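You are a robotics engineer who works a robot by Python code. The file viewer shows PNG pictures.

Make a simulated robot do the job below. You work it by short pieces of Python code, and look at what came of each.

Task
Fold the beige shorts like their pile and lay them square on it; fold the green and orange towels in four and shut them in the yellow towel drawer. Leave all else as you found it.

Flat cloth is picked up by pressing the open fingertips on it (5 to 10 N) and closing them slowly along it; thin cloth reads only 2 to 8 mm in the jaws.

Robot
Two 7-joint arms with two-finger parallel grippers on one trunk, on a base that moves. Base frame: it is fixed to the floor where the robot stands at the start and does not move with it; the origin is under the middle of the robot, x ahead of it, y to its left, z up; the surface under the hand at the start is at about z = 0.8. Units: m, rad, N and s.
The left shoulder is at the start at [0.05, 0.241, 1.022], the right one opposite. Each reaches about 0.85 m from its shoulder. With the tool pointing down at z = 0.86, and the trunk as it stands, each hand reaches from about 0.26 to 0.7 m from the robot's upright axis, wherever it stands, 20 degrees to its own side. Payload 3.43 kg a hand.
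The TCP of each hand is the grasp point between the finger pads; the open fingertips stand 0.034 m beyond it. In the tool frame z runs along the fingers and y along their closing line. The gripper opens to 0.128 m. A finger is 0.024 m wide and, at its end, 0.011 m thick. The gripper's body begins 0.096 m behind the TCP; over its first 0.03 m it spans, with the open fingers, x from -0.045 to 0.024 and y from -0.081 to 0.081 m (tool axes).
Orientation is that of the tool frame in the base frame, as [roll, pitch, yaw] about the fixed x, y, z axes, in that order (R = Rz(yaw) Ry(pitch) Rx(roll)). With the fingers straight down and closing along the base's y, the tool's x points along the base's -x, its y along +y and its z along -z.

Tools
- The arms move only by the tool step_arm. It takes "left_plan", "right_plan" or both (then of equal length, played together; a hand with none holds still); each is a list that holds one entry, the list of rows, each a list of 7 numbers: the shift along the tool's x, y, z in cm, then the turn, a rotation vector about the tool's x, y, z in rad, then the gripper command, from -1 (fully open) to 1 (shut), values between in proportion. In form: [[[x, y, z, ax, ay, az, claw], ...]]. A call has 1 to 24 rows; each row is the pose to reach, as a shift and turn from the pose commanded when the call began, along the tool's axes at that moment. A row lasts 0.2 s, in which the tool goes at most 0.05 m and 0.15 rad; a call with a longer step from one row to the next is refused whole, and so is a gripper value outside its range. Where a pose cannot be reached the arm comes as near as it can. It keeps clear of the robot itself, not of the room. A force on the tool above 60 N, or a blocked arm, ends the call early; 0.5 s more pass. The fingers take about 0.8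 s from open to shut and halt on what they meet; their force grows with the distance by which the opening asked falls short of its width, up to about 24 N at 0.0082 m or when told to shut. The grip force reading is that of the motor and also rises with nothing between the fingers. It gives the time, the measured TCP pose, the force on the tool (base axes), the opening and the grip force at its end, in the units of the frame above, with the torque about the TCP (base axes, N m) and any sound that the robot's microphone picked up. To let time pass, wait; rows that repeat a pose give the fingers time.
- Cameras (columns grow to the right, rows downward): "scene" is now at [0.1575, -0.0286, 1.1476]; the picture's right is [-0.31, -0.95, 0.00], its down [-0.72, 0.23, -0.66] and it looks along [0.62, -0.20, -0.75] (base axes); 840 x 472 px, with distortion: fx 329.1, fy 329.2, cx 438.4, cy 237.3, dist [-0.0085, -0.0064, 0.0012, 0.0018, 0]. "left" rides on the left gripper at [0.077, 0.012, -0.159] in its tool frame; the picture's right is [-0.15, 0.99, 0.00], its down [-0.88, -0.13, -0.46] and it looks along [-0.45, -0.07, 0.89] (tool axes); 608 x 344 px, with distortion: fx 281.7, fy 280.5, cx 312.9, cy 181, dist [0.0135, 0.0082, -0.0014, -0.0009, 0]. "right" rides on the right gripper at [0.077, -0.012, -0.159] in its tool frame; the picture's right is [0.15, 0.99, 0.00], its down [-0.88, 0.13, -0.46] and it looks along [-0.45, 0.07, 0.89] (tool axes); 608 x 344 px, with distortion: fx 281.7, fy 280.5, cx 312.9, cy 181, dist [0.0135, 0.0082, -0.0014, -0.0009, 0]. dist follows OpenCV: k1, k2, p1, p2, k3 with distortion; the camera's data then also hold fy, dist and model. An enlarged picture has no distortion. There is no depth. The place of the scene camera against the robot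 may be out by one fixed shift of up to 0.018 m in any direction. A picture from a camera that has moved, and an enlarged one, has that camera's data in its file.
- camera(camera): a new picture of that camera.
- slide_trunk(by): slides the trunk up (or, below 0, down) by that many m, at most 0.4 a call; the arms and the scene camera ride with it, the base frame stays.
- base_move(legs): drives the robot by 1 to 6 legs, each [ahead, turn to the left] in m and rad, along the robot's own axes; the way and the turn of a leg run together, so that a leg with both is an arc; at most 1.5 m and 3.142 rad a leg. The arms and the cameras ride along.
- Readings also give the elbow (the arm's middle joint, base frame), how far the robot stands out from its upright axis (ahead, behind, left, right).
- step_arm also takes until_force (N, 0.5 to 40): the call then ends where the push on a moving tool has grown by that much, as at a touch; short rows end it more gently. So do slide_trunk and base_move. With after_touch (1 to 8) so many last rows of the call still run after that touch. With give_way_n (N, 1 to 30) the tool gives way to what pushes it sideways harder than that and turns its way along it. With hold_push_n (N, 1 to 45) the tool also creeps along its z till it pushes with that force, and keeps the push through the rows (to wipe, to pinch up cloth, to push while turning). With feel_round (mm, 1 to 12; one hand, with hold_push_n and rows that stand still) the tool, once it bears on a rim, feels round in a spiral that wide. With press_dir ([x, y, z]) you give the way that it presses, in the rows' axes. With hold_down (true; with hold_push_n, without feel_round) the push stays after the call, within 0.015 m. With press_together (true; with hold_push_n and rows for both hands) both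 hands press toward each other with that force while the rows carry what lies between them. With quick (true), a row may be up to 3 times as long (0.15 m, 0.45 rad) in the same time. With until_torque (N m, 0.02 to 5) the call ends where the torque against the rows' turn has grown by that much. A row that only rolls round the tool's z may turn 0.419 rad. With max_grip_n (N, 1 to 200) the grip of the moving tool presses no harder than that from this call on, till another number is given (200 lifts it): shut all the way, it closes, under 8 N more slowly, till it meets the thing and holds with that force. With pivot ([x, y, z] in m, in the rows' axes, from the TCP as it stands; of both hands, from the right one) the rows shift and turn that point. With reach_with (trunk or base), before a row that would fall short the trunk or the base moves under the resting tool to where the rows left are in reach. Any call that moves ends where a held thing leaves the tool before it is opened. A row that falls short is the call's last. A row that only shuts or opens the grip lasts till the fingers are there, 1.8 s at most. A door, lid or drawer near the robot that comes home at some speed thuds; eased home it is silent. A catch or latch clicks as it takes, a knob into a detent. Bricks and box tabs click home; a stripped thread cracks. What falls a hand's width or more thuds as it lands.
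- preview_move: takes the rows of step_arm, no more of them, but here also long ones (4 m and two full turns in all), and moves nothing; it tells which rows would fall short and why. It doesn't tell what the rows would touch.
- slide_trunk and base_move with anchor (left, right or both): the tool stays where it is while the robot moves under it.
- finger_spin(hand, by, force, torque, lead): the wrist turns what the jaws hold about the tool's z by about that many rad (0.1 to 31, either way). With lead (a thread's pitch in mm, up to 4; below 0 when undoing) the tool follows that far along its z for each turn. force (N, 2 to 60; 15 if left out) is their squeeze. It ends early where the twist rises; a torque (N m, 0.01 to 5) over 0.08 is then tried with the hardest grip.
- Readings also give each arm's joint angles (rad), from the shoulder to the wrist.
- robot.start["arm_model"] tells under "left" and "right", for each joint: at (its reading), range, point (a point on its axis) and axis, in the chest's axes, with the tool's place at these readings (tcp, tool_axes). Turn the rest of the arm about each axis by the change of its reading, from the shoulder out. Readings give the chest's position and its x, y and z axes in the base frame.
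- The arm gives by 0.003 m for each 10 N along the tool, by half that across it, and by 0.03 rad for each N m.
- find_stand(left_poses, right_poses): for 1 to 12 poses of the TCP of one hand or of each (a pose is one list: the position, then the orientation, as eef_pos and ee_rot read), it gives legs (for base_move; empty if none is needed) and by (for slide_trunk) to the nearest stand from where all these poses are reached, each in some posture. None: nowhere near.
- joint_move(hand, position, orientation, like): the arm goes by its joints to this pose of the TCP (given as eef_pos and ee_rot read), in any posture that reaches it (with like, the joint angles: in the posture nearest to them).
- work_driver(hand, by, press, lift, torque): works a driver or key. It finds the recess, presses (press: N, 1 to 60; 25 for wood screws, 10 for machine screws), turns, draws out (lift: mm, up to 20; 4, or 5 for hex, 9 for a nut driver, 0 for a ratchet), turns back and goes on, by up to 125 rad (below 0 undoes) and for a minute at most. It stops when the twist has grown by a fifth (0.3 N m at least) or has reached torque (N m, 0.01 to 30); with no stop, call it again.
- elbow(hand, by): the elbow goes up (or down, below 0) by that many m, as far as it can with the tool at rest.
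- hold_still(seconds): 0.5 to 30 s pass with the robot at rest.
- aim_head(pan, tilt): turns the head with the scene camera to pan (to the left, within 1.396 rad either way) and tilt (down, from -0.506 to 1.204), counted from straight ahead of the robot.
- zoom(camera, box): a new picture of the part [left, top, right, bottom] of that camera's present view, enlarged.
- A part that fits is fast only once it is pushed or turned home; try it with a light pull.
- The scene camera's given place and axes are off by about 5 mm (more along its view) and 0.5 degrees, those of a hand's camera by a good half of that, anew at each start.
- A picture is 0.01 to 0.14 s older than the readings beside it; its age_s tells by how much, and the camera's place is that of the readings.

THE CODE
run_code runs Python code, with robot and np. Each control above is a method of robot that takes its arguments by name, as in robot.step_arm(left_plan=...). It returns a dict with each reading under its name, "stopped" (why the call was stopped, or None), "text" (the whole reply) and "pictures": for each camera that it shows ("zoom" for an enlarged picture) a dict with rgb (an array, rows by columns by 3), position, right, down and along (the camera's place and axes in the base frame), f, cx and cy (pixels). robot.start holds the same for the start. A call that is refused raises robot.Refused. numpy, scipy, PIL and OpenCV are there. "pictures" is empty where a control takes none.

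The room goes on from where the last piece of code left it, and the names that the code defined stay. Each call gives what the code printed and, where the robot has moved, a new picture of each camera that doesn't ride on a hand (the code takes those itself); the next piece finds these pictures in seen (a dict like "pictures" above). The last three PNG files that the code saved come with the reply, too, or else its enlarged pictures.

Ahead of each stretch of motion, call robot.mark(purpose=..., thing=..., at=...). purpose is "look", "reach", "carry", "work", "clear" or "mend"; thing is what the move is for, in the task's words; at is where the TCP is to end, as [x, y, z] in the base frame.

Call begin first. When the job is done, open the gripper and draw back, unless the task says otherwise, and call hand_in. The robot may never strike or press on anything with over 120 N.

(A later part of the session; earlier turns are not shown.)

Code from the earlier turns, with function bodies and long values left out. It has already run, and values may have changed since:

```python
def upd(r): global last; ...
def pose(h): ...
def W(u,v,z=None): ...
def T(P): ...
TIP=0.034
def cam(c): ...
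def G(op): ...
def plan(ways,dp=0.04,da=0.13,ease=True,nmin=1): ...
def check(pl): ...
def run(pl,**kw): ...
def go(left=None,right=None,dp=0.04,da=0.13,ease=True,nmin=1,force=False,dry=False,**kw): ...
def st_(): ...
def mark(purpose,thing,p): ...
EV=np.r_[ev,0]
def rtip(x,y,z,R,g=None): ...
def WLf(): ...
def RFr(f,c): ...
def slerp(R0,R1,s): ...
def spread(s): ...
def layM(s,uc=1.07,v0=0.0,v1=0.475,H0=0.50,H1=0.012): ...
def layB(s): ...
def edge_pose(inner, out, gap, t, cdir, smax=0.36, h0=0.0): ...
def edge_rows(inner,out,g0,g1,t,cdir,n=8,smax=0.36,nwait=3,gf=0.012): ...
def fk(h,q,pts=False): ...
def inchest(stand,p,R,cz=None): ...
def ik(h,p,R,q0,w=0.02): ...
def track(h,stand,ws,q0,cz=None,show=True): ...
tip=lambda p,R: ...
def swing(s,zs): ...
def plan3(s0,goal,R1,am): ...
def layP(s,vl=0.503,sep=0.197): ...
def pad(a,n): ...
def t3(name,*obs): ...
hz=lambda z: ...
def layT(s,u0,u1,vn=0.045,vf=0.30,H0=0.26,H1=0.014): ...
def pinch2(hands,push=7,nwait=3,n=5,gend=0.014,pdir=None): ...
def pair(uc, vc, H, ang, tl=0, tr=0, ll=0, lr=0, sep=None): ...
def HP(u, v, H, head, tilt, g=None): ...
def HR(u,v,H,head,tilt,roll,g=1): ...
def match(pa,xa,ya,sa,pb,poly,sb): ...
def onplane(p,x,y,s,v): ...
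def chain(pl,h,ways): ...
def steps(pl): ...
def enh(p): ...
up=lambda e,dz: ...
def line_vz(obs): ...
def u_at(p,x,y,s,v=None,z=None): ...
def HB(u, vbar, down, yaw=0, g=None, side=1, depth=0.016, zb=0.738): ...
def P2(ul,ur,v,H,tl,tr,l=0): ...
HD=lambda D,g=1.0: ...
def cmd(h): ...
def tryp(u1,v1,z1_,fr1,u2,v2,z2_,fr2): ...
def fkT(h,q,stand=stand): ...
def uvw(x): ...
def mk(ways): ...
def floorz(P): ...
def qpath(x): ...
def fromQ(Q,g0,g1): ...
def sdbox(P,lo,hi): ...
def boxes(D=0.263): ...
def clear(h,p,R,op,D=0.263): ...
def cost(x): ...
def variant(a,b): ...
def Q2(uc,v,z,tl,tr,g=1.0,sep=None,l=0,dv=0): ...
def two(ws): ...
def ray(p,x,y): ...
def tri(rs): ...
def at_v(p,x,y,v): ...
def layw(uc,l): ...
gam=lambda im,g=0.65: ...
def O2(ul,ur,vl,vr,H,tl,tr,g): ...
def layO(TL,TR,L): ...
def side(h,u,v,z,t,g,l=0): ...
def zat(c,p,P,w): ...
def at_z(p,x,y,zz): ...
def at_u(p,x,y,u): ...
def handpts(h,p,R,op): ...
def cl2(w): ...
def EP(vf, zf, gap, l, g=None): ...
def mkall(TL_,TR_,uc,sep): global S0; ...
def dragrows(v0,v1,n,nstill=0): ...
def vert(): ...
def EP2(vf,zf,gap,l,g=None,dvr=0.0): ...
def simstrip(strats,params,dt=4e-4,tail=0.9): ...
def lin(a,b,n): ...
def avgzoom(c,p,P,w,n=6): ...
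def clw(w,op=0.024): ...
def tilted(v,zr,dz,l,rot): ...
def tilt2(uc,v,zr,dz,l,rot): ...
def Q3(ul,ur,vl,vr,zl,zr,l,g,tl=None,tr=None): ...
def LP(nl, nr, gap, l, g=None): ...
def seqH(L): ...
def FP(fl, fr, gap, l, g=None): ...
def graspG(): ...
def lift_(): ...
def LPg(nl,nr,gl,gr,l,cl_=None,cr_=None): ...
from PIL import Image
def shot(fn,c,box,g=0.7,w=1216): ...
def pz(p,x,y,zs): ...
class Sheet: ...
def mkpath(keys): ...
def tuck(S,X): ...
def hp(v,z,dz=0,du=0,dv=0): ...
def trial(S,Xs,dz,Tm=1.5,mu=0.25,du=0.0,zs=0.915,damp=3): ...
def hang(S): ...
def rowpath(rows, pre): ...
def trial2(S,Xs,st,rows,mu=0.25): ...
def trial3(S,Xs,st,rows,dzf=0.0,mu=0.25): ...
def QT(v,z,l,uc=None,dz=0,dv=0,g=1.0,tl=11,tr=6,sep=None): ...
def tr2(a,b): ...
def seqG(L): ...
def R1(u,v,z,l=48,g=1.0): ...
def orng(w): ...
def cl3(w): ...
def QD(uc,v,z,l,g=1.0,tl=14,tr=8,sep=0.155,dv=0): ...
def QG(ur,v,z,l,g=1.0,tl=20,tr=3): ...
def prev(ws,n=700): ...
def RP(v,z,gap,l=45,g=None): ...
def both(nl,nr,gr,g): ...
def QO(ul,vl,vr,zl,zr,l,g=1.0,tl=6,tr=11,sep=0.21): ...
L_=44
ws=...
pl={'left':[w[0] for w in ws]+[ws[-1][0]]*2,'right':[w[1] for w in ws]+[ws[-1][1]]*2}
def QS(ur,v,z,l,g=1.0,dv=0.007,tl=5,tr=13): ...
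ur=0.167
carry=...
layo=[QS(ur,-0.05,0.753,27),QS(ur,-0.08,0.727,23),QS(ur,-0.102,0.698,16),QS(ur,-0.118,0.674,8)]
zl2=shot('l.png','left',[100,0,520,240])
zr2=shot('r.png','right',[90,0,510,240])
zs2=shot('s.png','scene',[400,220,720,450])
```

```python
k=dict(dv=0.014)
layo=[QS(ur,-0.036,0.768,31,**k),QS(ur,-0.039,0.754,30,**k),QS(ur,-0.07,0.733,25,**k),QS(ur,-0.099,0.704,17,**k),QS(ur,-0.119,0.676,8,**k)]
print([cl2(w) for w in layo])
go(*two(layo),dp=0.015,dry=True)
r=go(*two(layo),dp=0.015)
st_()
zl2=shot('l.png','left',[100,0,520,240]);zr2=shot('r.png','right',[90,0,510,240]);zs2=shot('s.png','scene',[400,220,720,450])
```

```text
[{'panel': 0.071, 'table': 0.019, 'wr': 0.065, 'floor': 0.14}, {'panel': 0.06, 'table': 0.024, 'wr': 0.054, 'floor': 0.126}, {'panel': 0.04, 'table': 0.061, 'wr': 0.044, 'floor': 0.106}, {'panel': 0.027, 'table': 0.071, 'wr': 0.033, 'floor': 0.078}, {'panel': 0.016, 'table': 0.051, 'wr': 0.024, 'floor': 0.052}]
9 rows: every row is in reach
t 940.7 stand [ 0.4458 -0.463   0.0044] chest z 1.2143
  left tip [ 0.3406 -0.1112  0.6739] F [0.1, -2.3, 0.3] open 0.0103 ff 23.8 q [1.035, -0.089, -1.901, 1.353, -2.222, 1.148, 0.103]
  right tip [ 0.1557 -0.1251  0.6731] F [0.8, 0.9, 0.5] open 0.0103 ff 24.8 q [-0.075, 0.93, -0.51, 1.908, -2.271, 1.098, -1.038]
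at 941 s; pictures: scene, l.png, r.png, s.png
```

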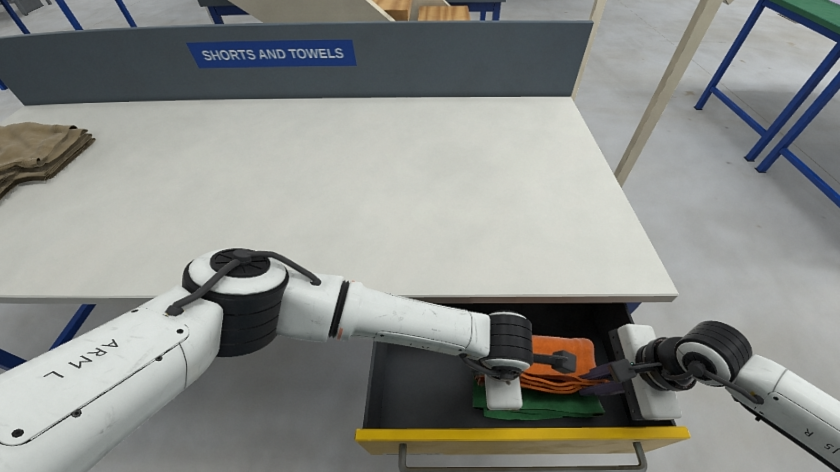

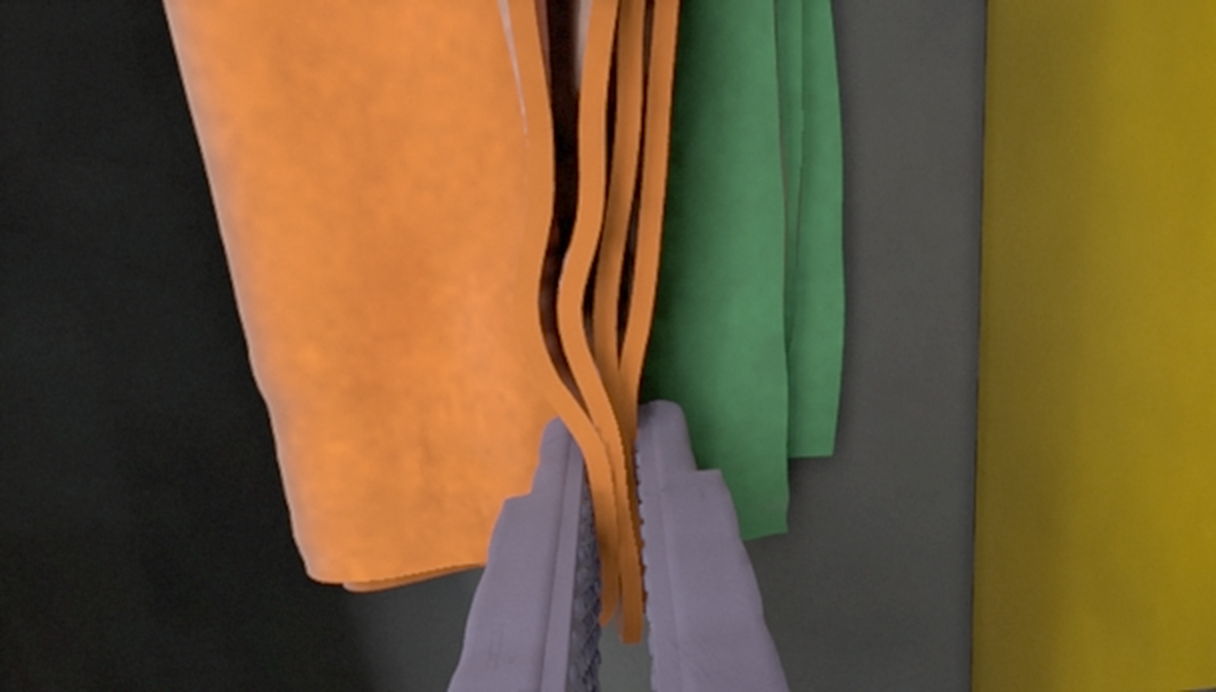

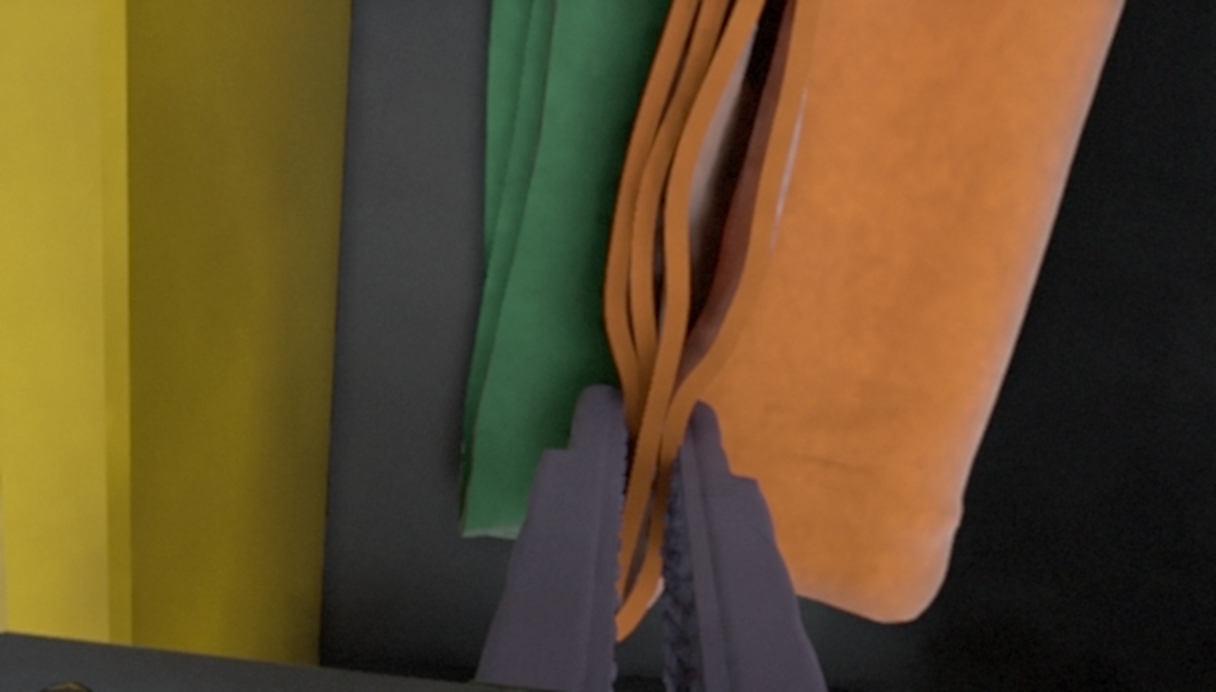

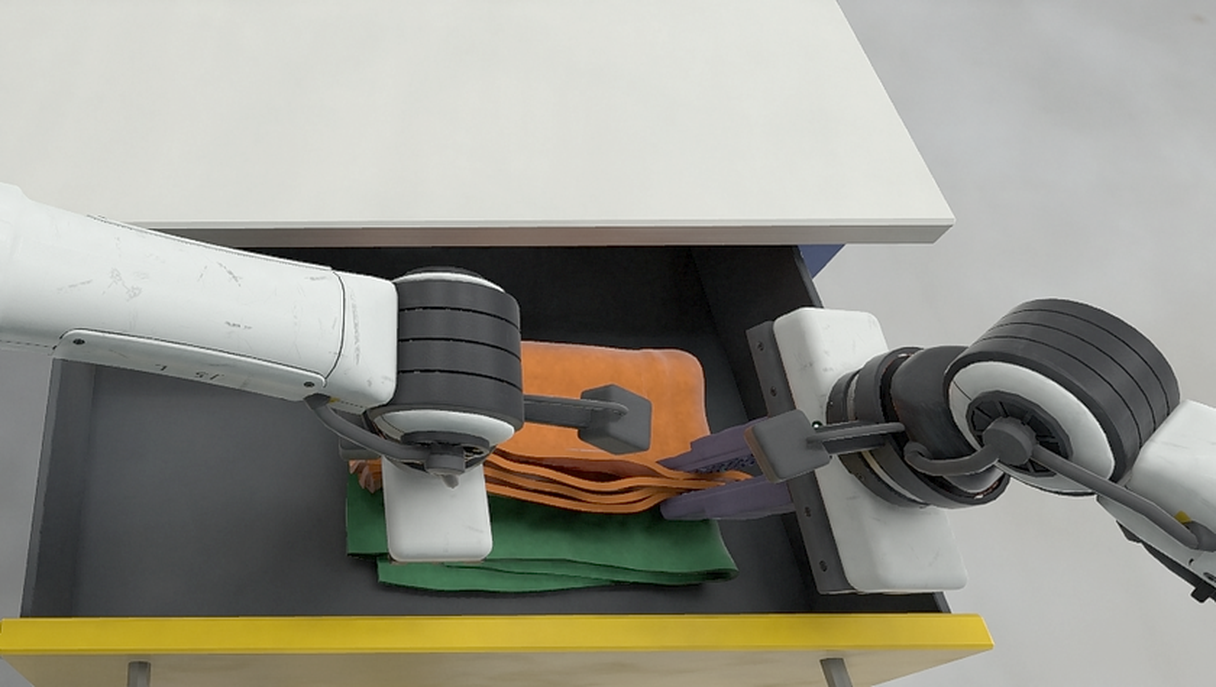

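```python
g_=G(0.036)
ws=[QS(ur,-0.122,0.676,6.5,g_,0.014),QS(ur,-0.127,0.676,4.5,g_,0.014),QS(ur,-0.134,0.676,2,g_,0.013),QS(ur,-0.143,0.676,-1,g_,0.011),QS(ur,-0.153,0.677,-3,g_,0.008),QS(ur,-0.161,0.680,-5,g_,0.005),QS(ur,-0.165,0.687,-5,g_,0.003)]
print([cl2(w) for w in ws[::2]])
pl={'left':[w[0] for w in ws],'right':[w[1] for w in ws]};print(check(pl))
mark('clear','orange towel',ws[-1][0][0])
r=run(pl)
st_()
zl2=shot('l.png','left',[100,0,520,240]);zr2=shot('r.png','right',[90,0,510,240]);zs2=shot('s.png','scene',[400,220,720,450])
```

```text
[{'panel': 0.018, 'table': 0.05, 'wr': 0.026, 'floor': 0.05}, {'panel': 0.023, 'table': 0.051, 'wr': 0.032, 'floor': 0.052}, {'panel': 0.015, 'table': 0.061, 'wr': 0.03, 'floor': 0.053}, {'panel': 0.012, 'table': 0.072, 'wr': 0.037, 'floor': 0.062}]
every row is in reach
t 943.0 stand [ 0.4458 -0.463   0.0044] chest z 1.2143
  left tip [ 0.3412 -0.1626  0.6846] F [-0.5, -2.4, -0.5] open 0.0364 ff 0.0 q [1.018, -0.065, -1.826, 1.365, -1.997, 1.194, -0.019]
  right tip [ 0.1553 -0.1666  0.6841] F [-0.1, 0.3, 0.3] open 0.0362 ff 0.1 q [0.01, 0.937, -0.543, 1.892, -2.11, 1.323, -1.023]
at 943 s; pictures: scene, l.png, r.png, s.png
```

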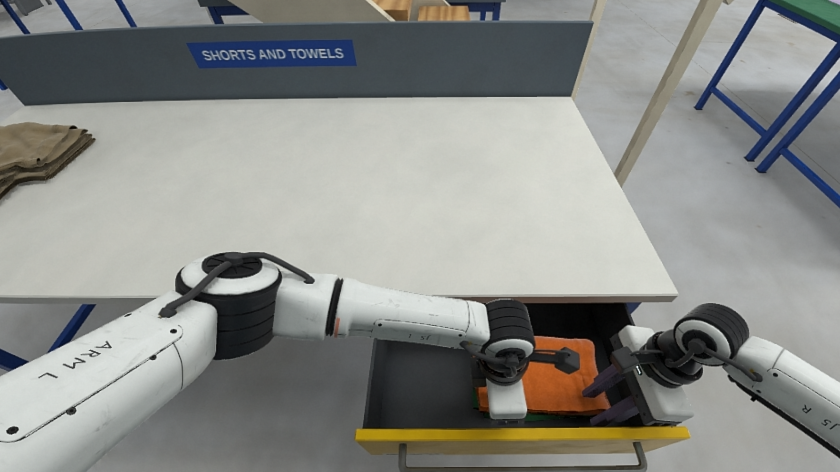

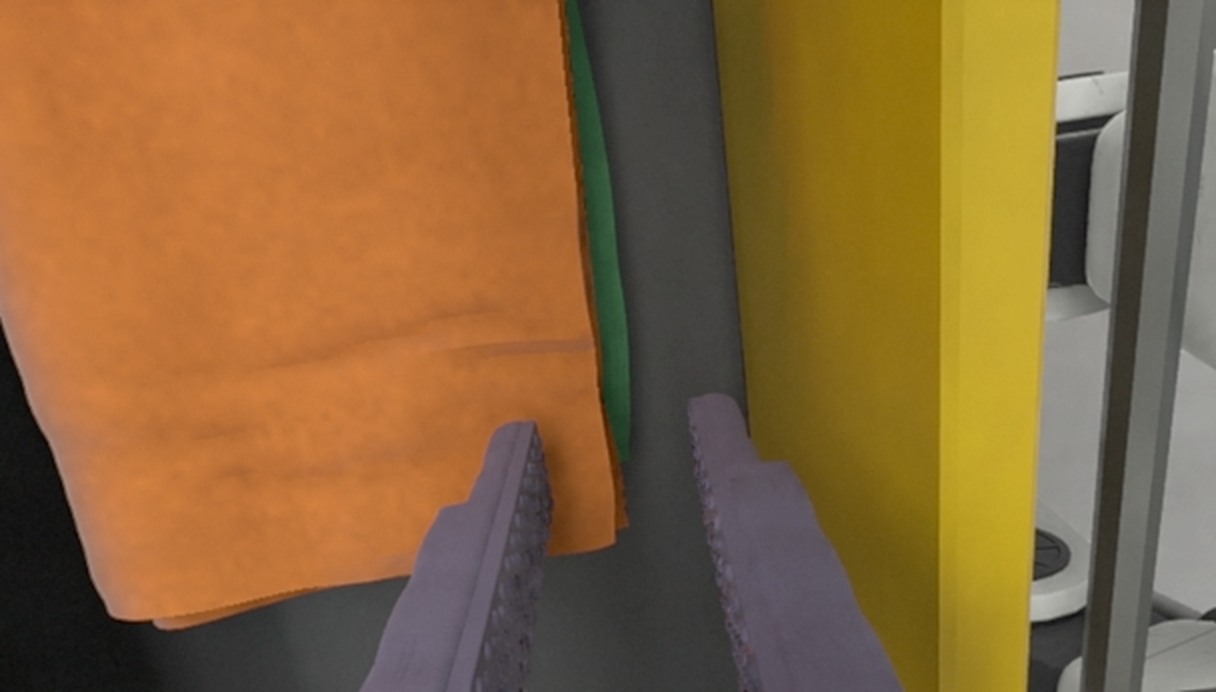

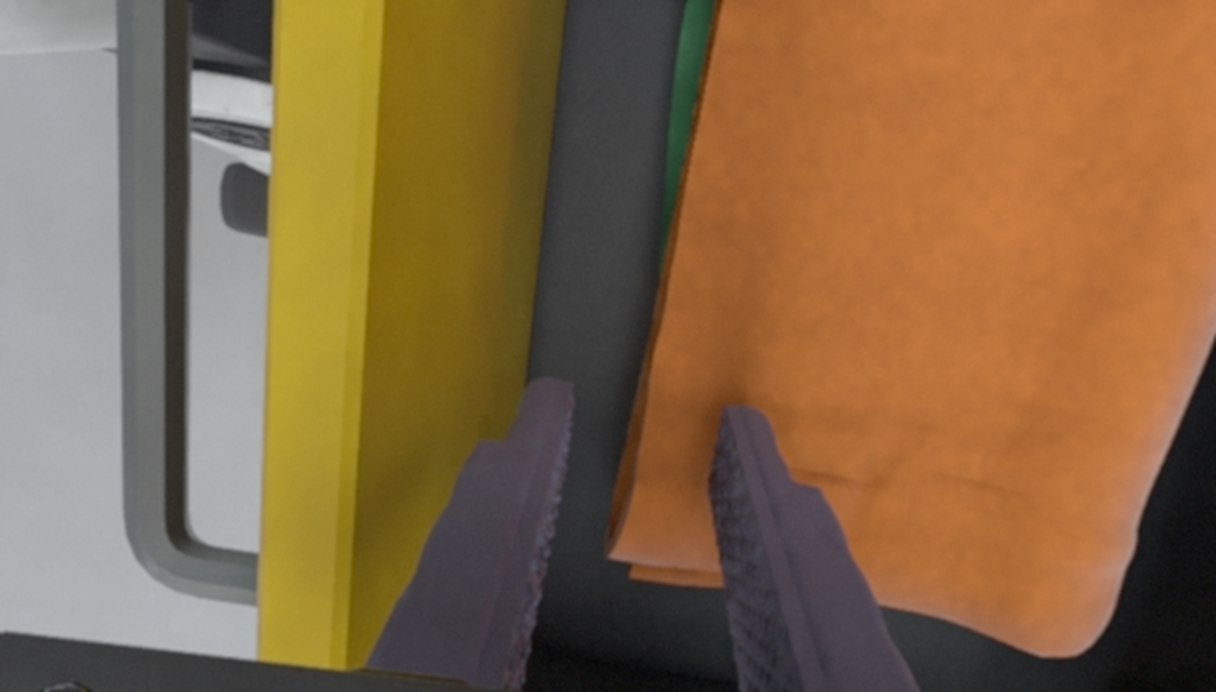

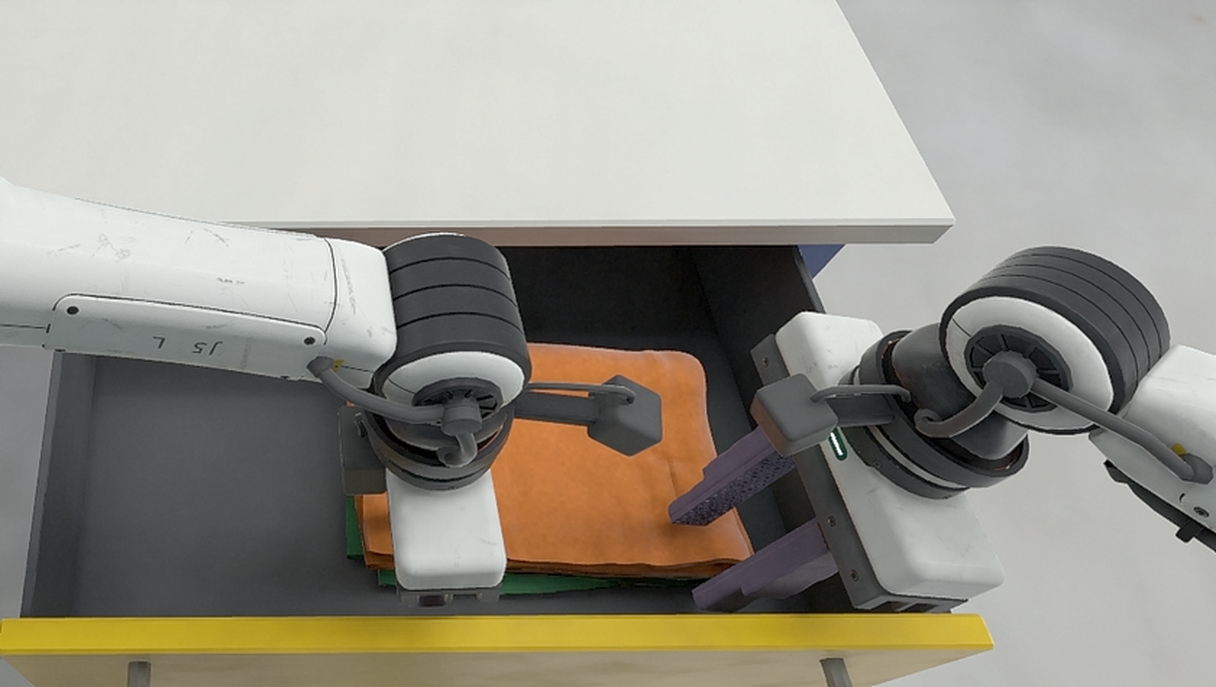

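```python
def BP(D,l,t,u=0.215,s=0.022,back=0.0):
    # shut right fingers, far finger's back on the bar; bar centre at v=-0.0042-D
    p,R,_=side('right',u,0,0.73,t,1.0,l)
    y=R[:,1]*np.sign(R[:,1]@EV)
    B=W(u,-0.0042-D-back,0.7335) if True else None
    return (B-y*(0.0125+0.0055)+R[:,2]*(s-TIP),R,1.0)
e=BP(0.263,0,25);print(T(tip(e[0],e[1])))
for t0,l0,t1,l1 in ((25,0,15,24),(35,0,20,26),(20,-8,15,24)):
    wr=[side('right',0.168,-0.165,0.76,14,G(0.03),-4),side('right',0.18,-0.19,0.805,18,G(0.01),-3),side('right',0.20,-0.27,0.80,t0,1.0,l0),side('right',0.21,-0.30,0.76,t0,1.0,l0),BP(0.263,l0,t0,back=0.012),BP(0.18,l0+5,t0),BP(0.08,l1-8,(t0+t1)/2),BP(0.0,l1,t1)]
    print(t0,l0,check(plan({'right':wr},0.047,0.14,False))[:300])
    for e,D in zip(wr,(0.263,0.263,0.263,0.263,0.263,0.18,0.08,0.0)): print('   ',{k:round(float(v),3) for k,v in clear('right',e[0],e[1],0.002,D).items() if k in('panel','bar','table','wr')})
```

```text
[ 0.2243 -0.2852  0.7136]
25 0 every row is in reach
    {'panel': 0.032, 'wr': 0.068, 'bar': 0.086, 'table': 0.103}
    {'panel': 0.039, 'wr': 0.093, 'bar': 0.086, 'table': 0.151}
    {'panel': 0.041, 'wr': 0.119, 'bar': 0.056, 'table': 0.214}
    {'panel': 0.056, 'wr': 0.103, 'bar': 0.022, 'table': 0.227}
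    {'panel': 0.047, 'wr': 0.068, 'bar': 0.01, 'table': 0.217}
    {'panel': 0.038, 'wr': 0.073, 'bar': -0.0, 'table': 0.13}
    {'panel': 0.035, 'wr': 0.093, 'bar': -0.001, 'table': 0.06}
    {'panel': 0.031, 'wr': 0.11, 'bar': -0.001, 'table': 0.019}
35 0 every row is in reach
    {'panel': 0.032, 'wr': 0.068, 'bar': 0.086, 'table': 0.103}
    {'panel': 0.039, 'wr': 0.093, 'bar': 0.086, 'table': 0.151}
    {'panel': 0.04, 'wr': 0.114, 'bar': 0.054, 'table': 0.206}
    {'panel': 0.056, 'wr': 0.082, 'bar': 0.021, 'table': 0.223}
    {'panel': 0.032, 'wr': 0.048, 'bar': 0.01, 'table': 0.216}
    {'panel': 0.036, 'wr': 0.053, 'bar': -0.002, 'table': 0.128}
    {'panel': 0.033, 'wr': 0.081, 'bar': -0.001, 'table': 0.058}
    {'panel': 0.03, 'wr': 0.103, 'bar': -0.001, 'table': 0.02}
20 -8 every row is in reach
    {'panel': 0.032, 'wr': 0.068, 'bar': 0.086, 'table': 0.103}
    {'panel': 0.039, 'wr': 0.093, 'bar': 0.086, 'table': 0.151}
    {'panel': 0.041, 'wr': 0.119, 'bar': 0.055, 'table': 0.198}
    {'panel': 0.054, 'wr': 0.101, 'bar': 0.022, 'table': 0.211}
    {'panel': 0.042, 'wr': 0.071, 'bar': 0.009, 'table': 0.203}
    {'panel': 0.034, 'wr': 0.076, 'bar': -0.0, 'table': 0.118}
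    {'panel': 0.035, 'wr': 0.097, 'bar': -0.001, 'table': 0.063}
    {'panel': 0.031, 'wr': 0.11, 'bar': -0.001, 'table': 0.019}
at 943 s; pictures: scene
```

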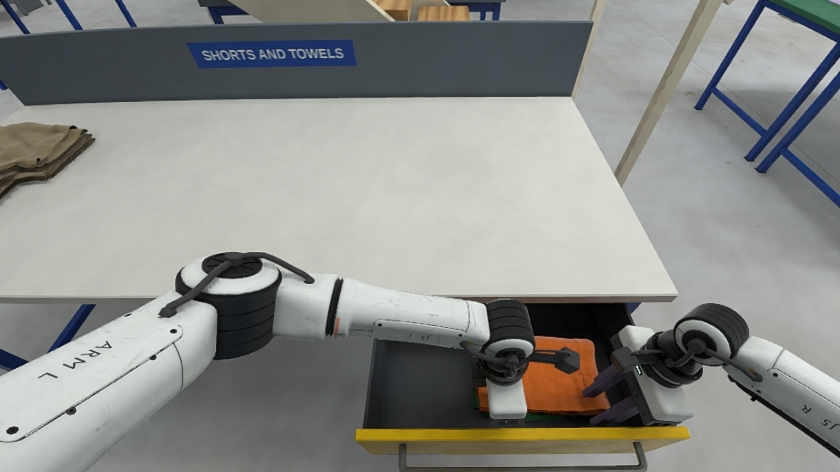

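```python
wr=[side('right',0.168,-0.162,0.755,14,G(0.03),-4),side('right',0.178,-0.18,0.805,17,G(0.012),-3),side('right',0.20,-0.26,0.805,20,1.0,0),side('right',0.212,-0.298,0.775,20,1.0,0)]
wl=[side('left',0.345,-0.155,0.76,6,G(0.05),-3),side('left',0.40,-0.14,0.82,15,G(0.08),0),side('left',0.51,-0.125,0.845,32,G(0.11),0),side('left',0.61,-0.115,0.825,47,-1.0,0)]
for e in wl: print({k:round(float(v),3) for k,v in clear('left',e[0],e[1],0.064*(1-e[2])).items() if k in('panel','wl','table')})
go(wl,wr,dp=0.035,dry=True)
mark('clear','orange towel',wl[-1][0])
r=go(wl,wr,dp=0.035,da=0.11)
st_()
pl_=cam('left');Image.fromarray(gam(pl_['rgb'],0.7)).resize((1216,688),Image.LANCZOS).save('r.png')
z=zat('left',pl_,W(0.36,-0.09,0.64),60);Image.fromarray(gam(z['rgb'],0.6)).resize((1216,int(1216*z['rgb'].shape[0]/z['rgb'].shape[1])),Image.LANCZOS).save('l.png')
zs2=shot('s.png','scene',[450,320,630,430],g=0.8)
```

```text
{'panel': 0.018, 'wl': 0.195, 'table': 0.105}
{'panel': 0.056, 'wl': 0.156, 'table': 0.091}
{'panel': 0.077, 'wl': 0.087, 'table': 0.071}
{'panel': 0.072, 'wl': 0.075, 'table': 0.043}
12 rows: every row is in reach
t 946.7 stand [ 0.4458 -0.463   0.0044] chest z 1.2134
  left tip [ 0.6176 -0.1147  0.8147] F [-1.2, -3.7, -0.6] open 0.1276 ff 0.0 q [0.918, 1.265, -1.511, 1.916, -1.04, 0.74, -1.426]
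  right tip [ 0.2012 -0.2978  0.771 ] F [0.1, -0.1, 0.7] open 0.0 ff 16.9 q [-0.635, 1.536, -0.367, 2.496, -2.281, 0.754, -0.518]
at 947 s; pictures: scene, r.png, l.png, s.png
```

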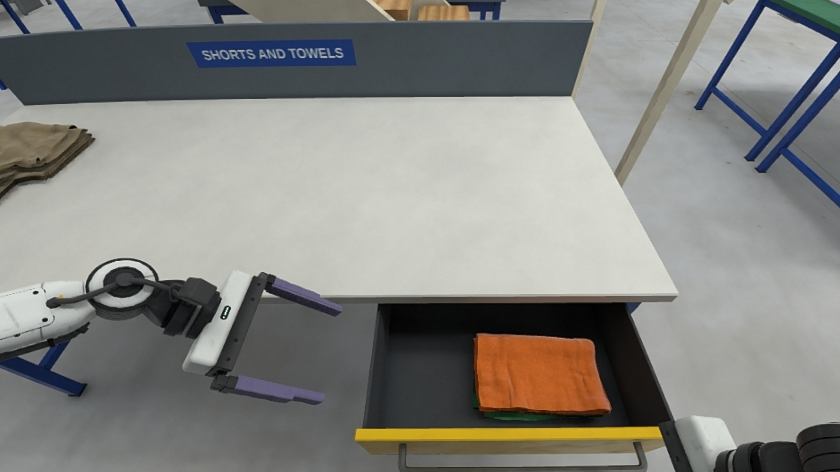

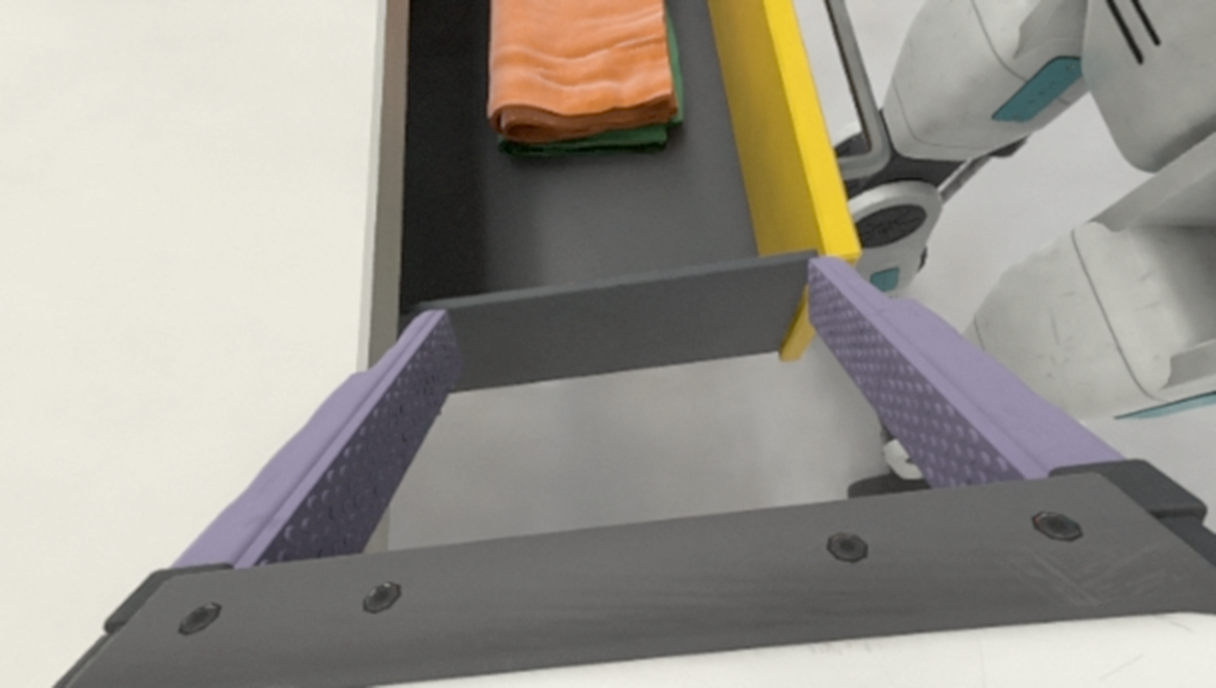

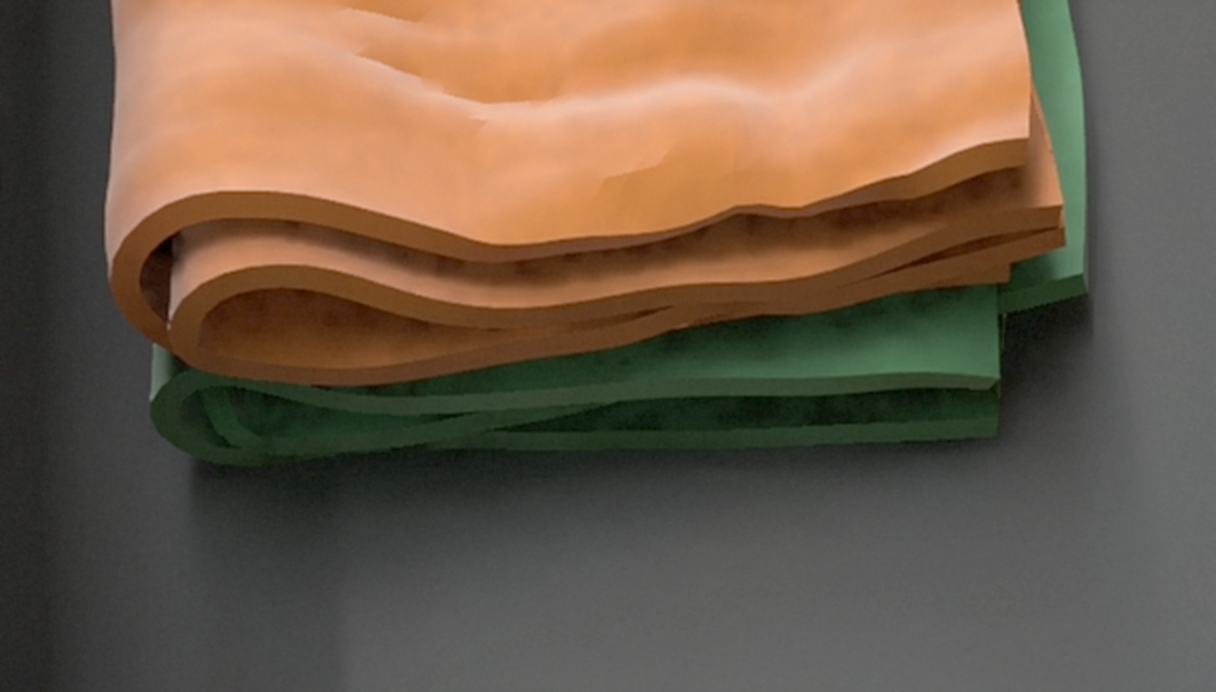

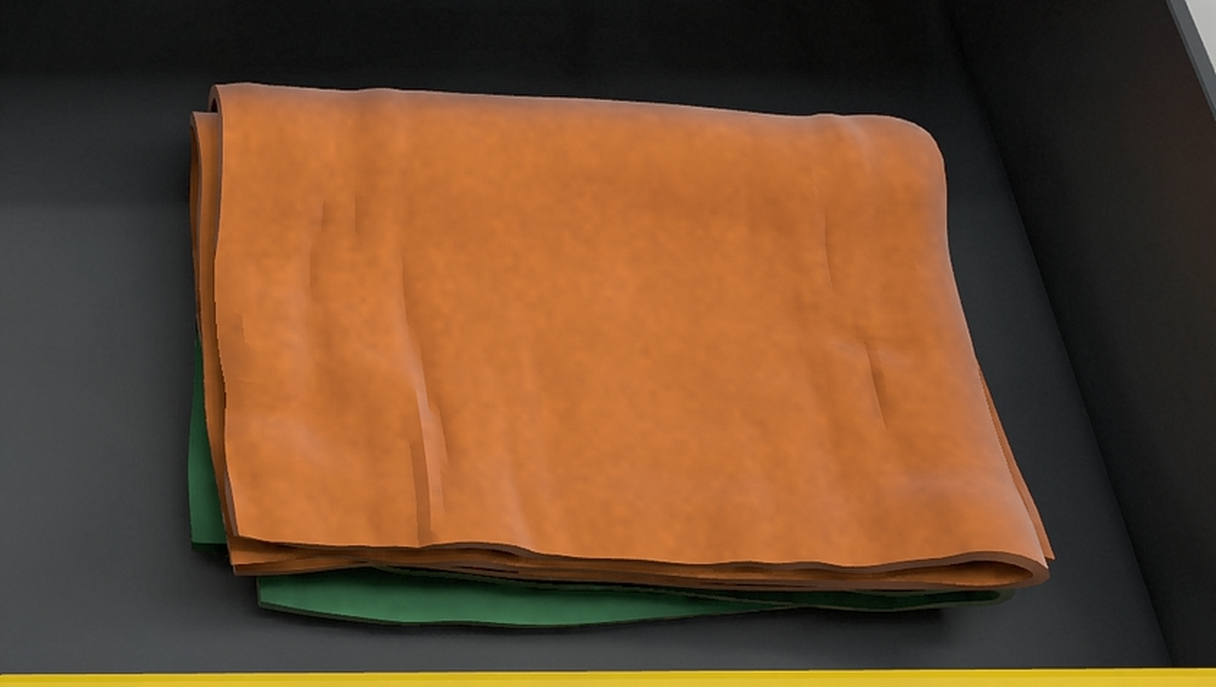

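```python
print(pz(dict(seen['scene'],sc=1) if False else dict(cam('scene'),sc=1),520,469,(0.7335,)))
wr=[BP(0.263,0,20,back=0.014),BP(0.255,0.5,20),BP(0.18,5,19),BP(0.09,15,17),BP(0.016,23,15)]
pl=plan({'right':wr},0.022,0.1,True);print(len(pl['right']),check(pl))
mark('work','yellow towel drawer',BP(0.0,24,15)[0])
r=run(pl)
st_()
zr2=shot('r.png','right',[0,0,608,344])
```

```text
[array([ 0.326, -0.256,  0.734])]
15 every row is in reach
t 950.1 stand [ 0.4458 -0.4629  0.0044] chest z 1.2137
  left tip [ 0.6176 -0.1156  0.8154] F [-1.5, -3.4, -0.6] open 0.1276 ff 0.0 q [0.918, 1.265, -1.511, 1.916, -1.04, 0.738, -1.426]
  right tip [ 0.2099 -0.0349  0.704 ] F [-18.4, 7.6, 6.7] open 0.0 ff 16.9 q [0.056, 0.799, -0.574, 1.901, -2.473, 1.002, -0.988]
at 950 s; pictures: scene, r.png
```

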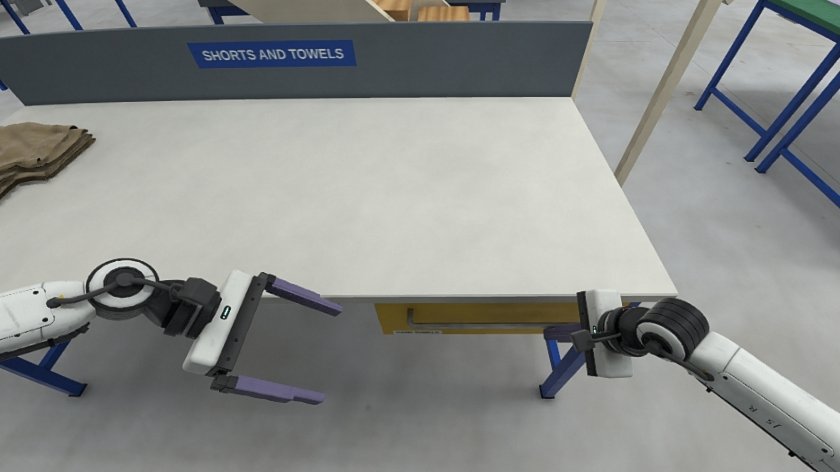

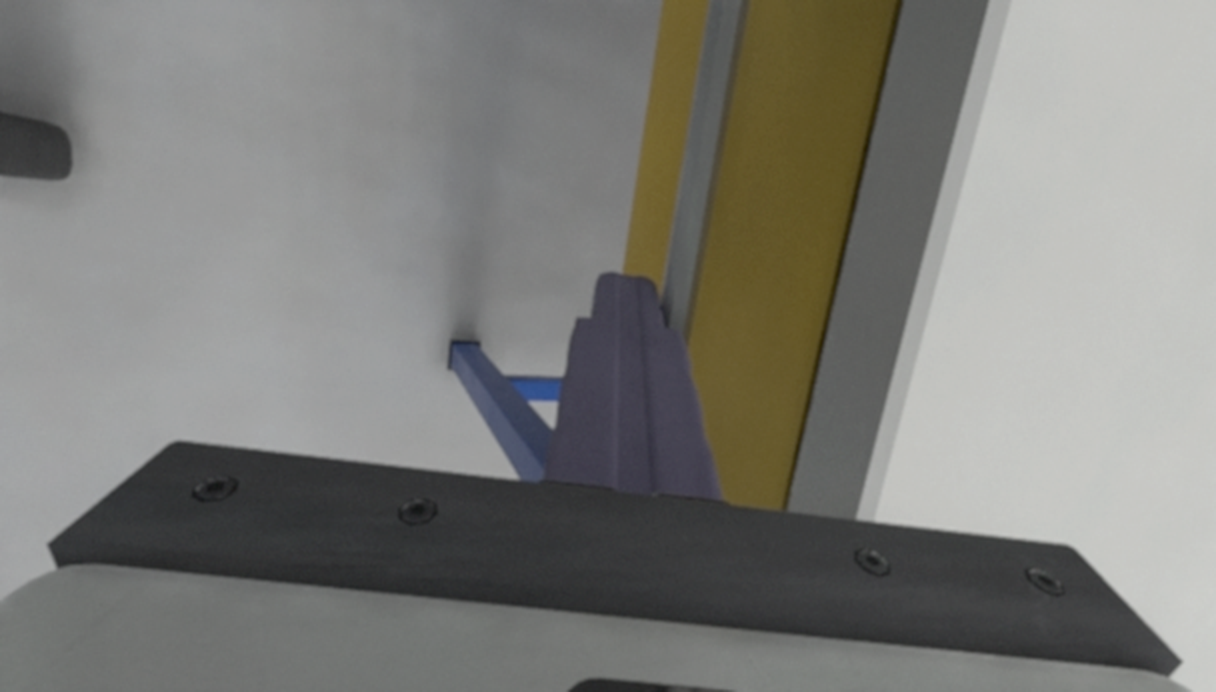

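```python
print(T(tip(*pose('right'))),T(tip(*BP(0.016,23,15)[:2])))
wr=[BP(D,23,15) for D in np.arange(0.012,-0.0201,-0.004)]
print(check({'right':wr}))
r=run({'right':wr},until_force=11)
print(r['text'][-600:])
st_();print(T(tip(*pose('right'))),T(tip(*BP(0.0,23,15)[:2])))
```

```text
[ 0.2215 -0.0361  0.7068] [ 0.2207 -0.0281  0.7068]
every row is in reach
NOTE ['heard: thud', "stopped in row 7 (right hand): the force on the tool changed by as much as was asked; the commanded pose now lies on the row's line, as far along as the tool got"]
STOPPED stopped in row 7 (right hand): the force on the tool changed by as much as was asked; the commanded pose now lies on the row's line, as far along as the tool got
756, -0.574, 1.824, -2.447, 1.009, -1.037]
right_elbow: [0.036, -0.299, 0.984]
right joints allow a turn about the tool's z of: [2.793, -3.316]
trunk travel left (down, up): [-0.385, 0.016]
robot x, y, heading: [0.119, 0.1535, -0.385]
stands out: [0.46, 0.28, 0.59, 0.52]
chest position: [0.1166, 0.1492, 1.214]
chest axes: [[0.9259, -0.3777, 0.0006], [0.3777, 0.9259, 0.0], [-0.0005, 0.0002, 1.0]]
head pan, tilt: [0.0, 0.86]
heard: thud
stopped in row 7 (right hand): the force on the tool changed by as much as was asked; the commanded pose now lies on the row's line, as far along as the tool got
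t 952.3 stand [ 0.4459 -0.4626  0.0044] chest z 1.214
  left tip [ 0.6177 -0.1148  0.8151] F [-0.9, -3.5, -0.7] open 0.1276 ff 0.1 q [0.918, 1.264, -1.511, 1.916, -1.04, 0.738, -1.426]
  right tip [ 0.2095 -0.0101  0.702 ] F [-5.2, 4.7, -0.5] open 0.0 ff 17.2 q [0.117, 0.756, -0.574, 1.824, -2.447, 1.009, -1.037]
[ 0.2211 -0.0114  0.7048] [ 0.2207 -0.0121  0.7068]
at 952 s; pictures: scene
```

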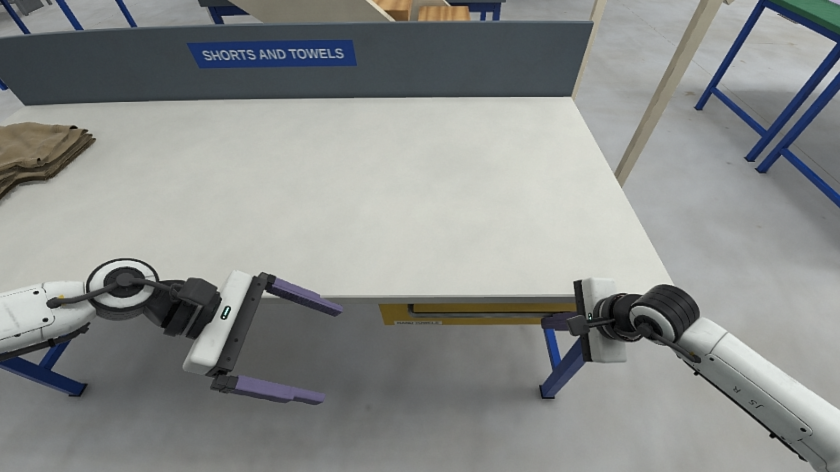

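```python
wr=[BP(0.03,22,16),side('right',0.20,-0.085,0.745,17,G(0.04),16),side('right',0.17,-0.13,0.83,20,-1.0,6)]
for e in wr: print({k:round(float(v),3) for k,v in clear('right',e[0],e[1],0.064*(1-e[2]),0.0).items() if k in('panel','bar','table')})
go(right=wr,dp=0.03,dry=True)
mark('clear','yellow towel drawer',wr[-1][0])
r=go(right=wr,dp=0.03)
r=upd(robot.hold_still(seconds=0.5))
st_()
zs2=shot('s.png','scene',[360,270,640,370],g=0.7)
zr2=shot('r.png','right',[0,0,608,344]);zl2=shot('l.png','left',[0,0,608,344])
```

```text
{'panel': 0.063, 'bar': 0.027, 'table': 0.045}
{'panel': 0.086, 'bar': 0.046, 'table': 0.057}
{'panel': 0.112, 'bar': 0.106, 'table': 0.065}
7 rows: every row is in reach
t 955.2 stand [ 0.4458 -0.463   0.0044] chest z 1.2148
  left tip [ 0.6175 -0.1147  0.8148] F [-0.7, -3.3, -0.7] open 0.1276 ff 0.0 q [0.916, 1.264, -1.511, 1.915, -1.04, 0.738, -1.428]
  right tip [ 0.1578 -0.1311  0.8245] F [0.2, 2.2, -0.8] open 0.128 ff 0.0 q [-0.147, 1.312, -0.234, 2.227, -1.817, 1.117, -0.942]
at 955 s; pictures: scene, s.png, r.png, l.png
```

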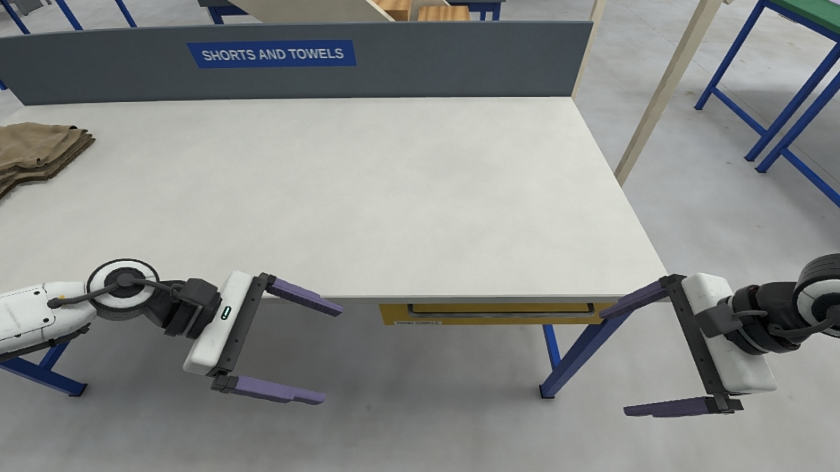

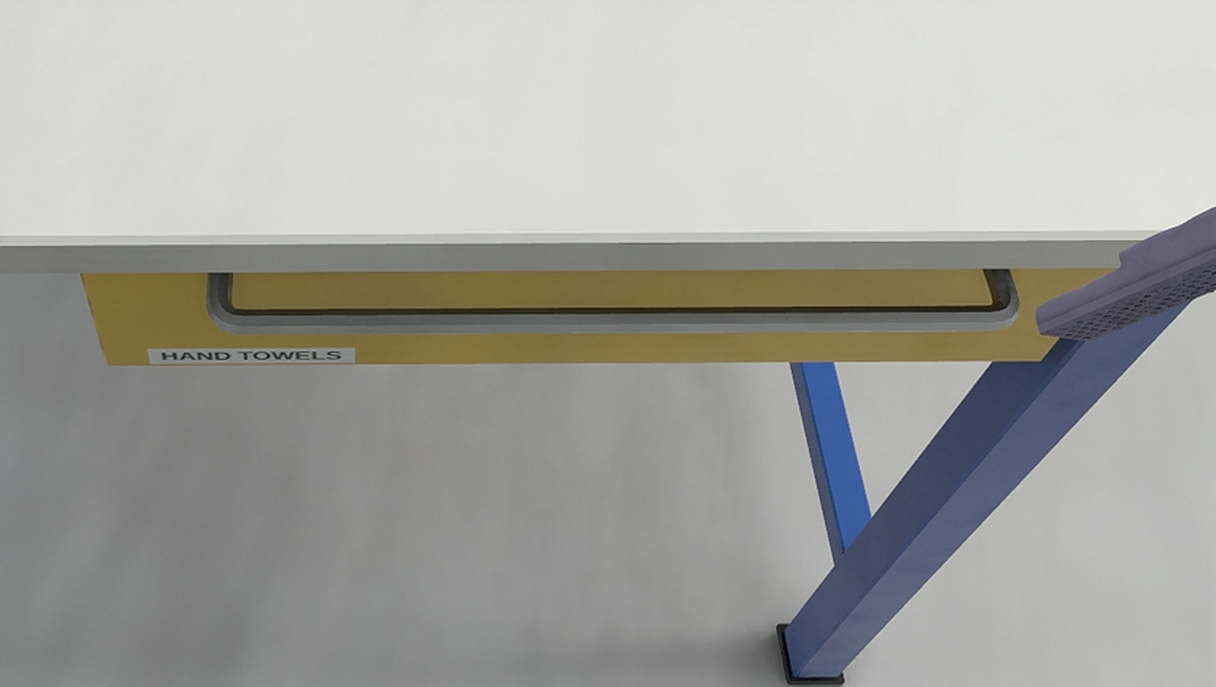

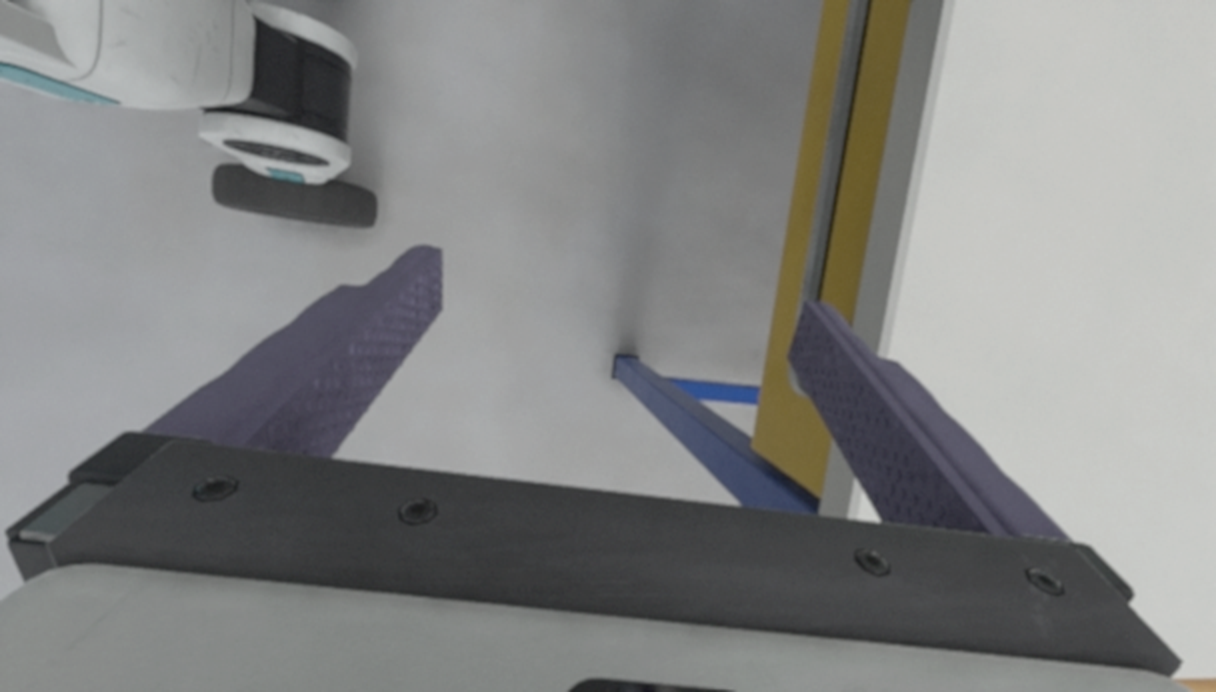

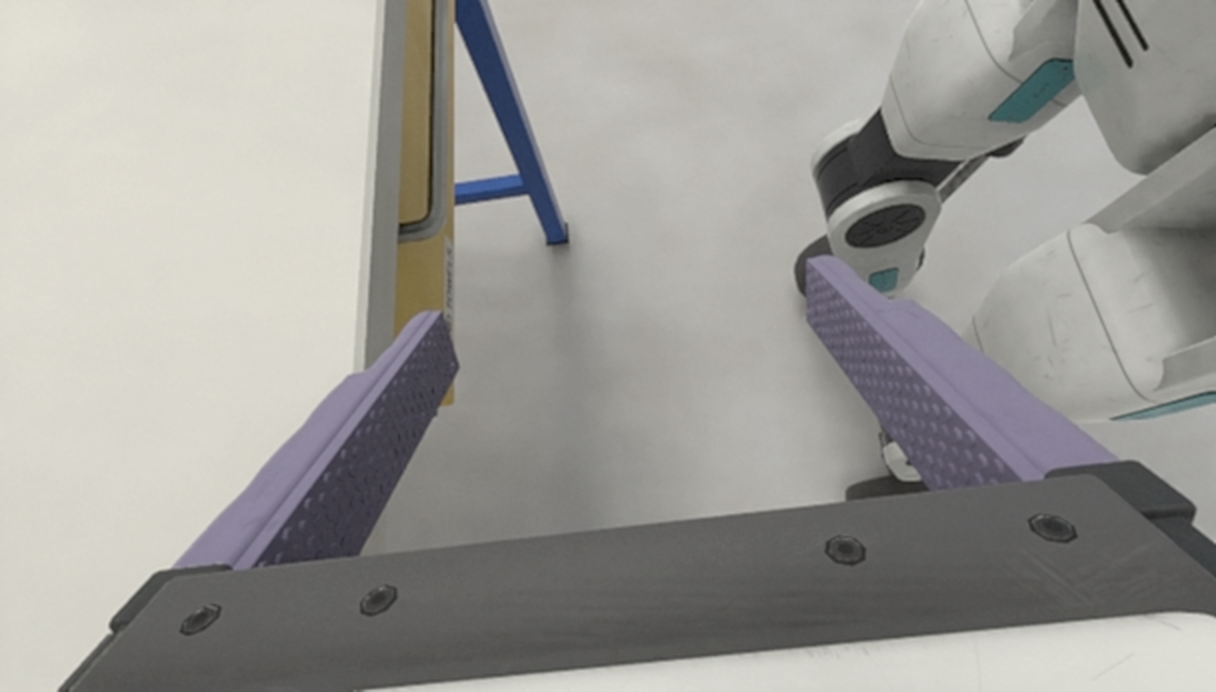

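```python
from PIL import Image
r = robot.camera(camera="scene")
print(r["text"][:1500])
Image.fromarray(r["pictures"]["scene"]["rgb"]).resize((1680,944), Image.LANCZOS).save("final_scene.png")
for h in ("left","right"):
    q = robot.camera(camera=h)
    Image.fromarray(q["pictures"][h]["rgb"]).resize((1216,688), Image.LANCZOS).save(f"final_{h}.png")
```

```text
taken
at 955 s; pictures: final_scene.png, final_left.png, final_right.png
```

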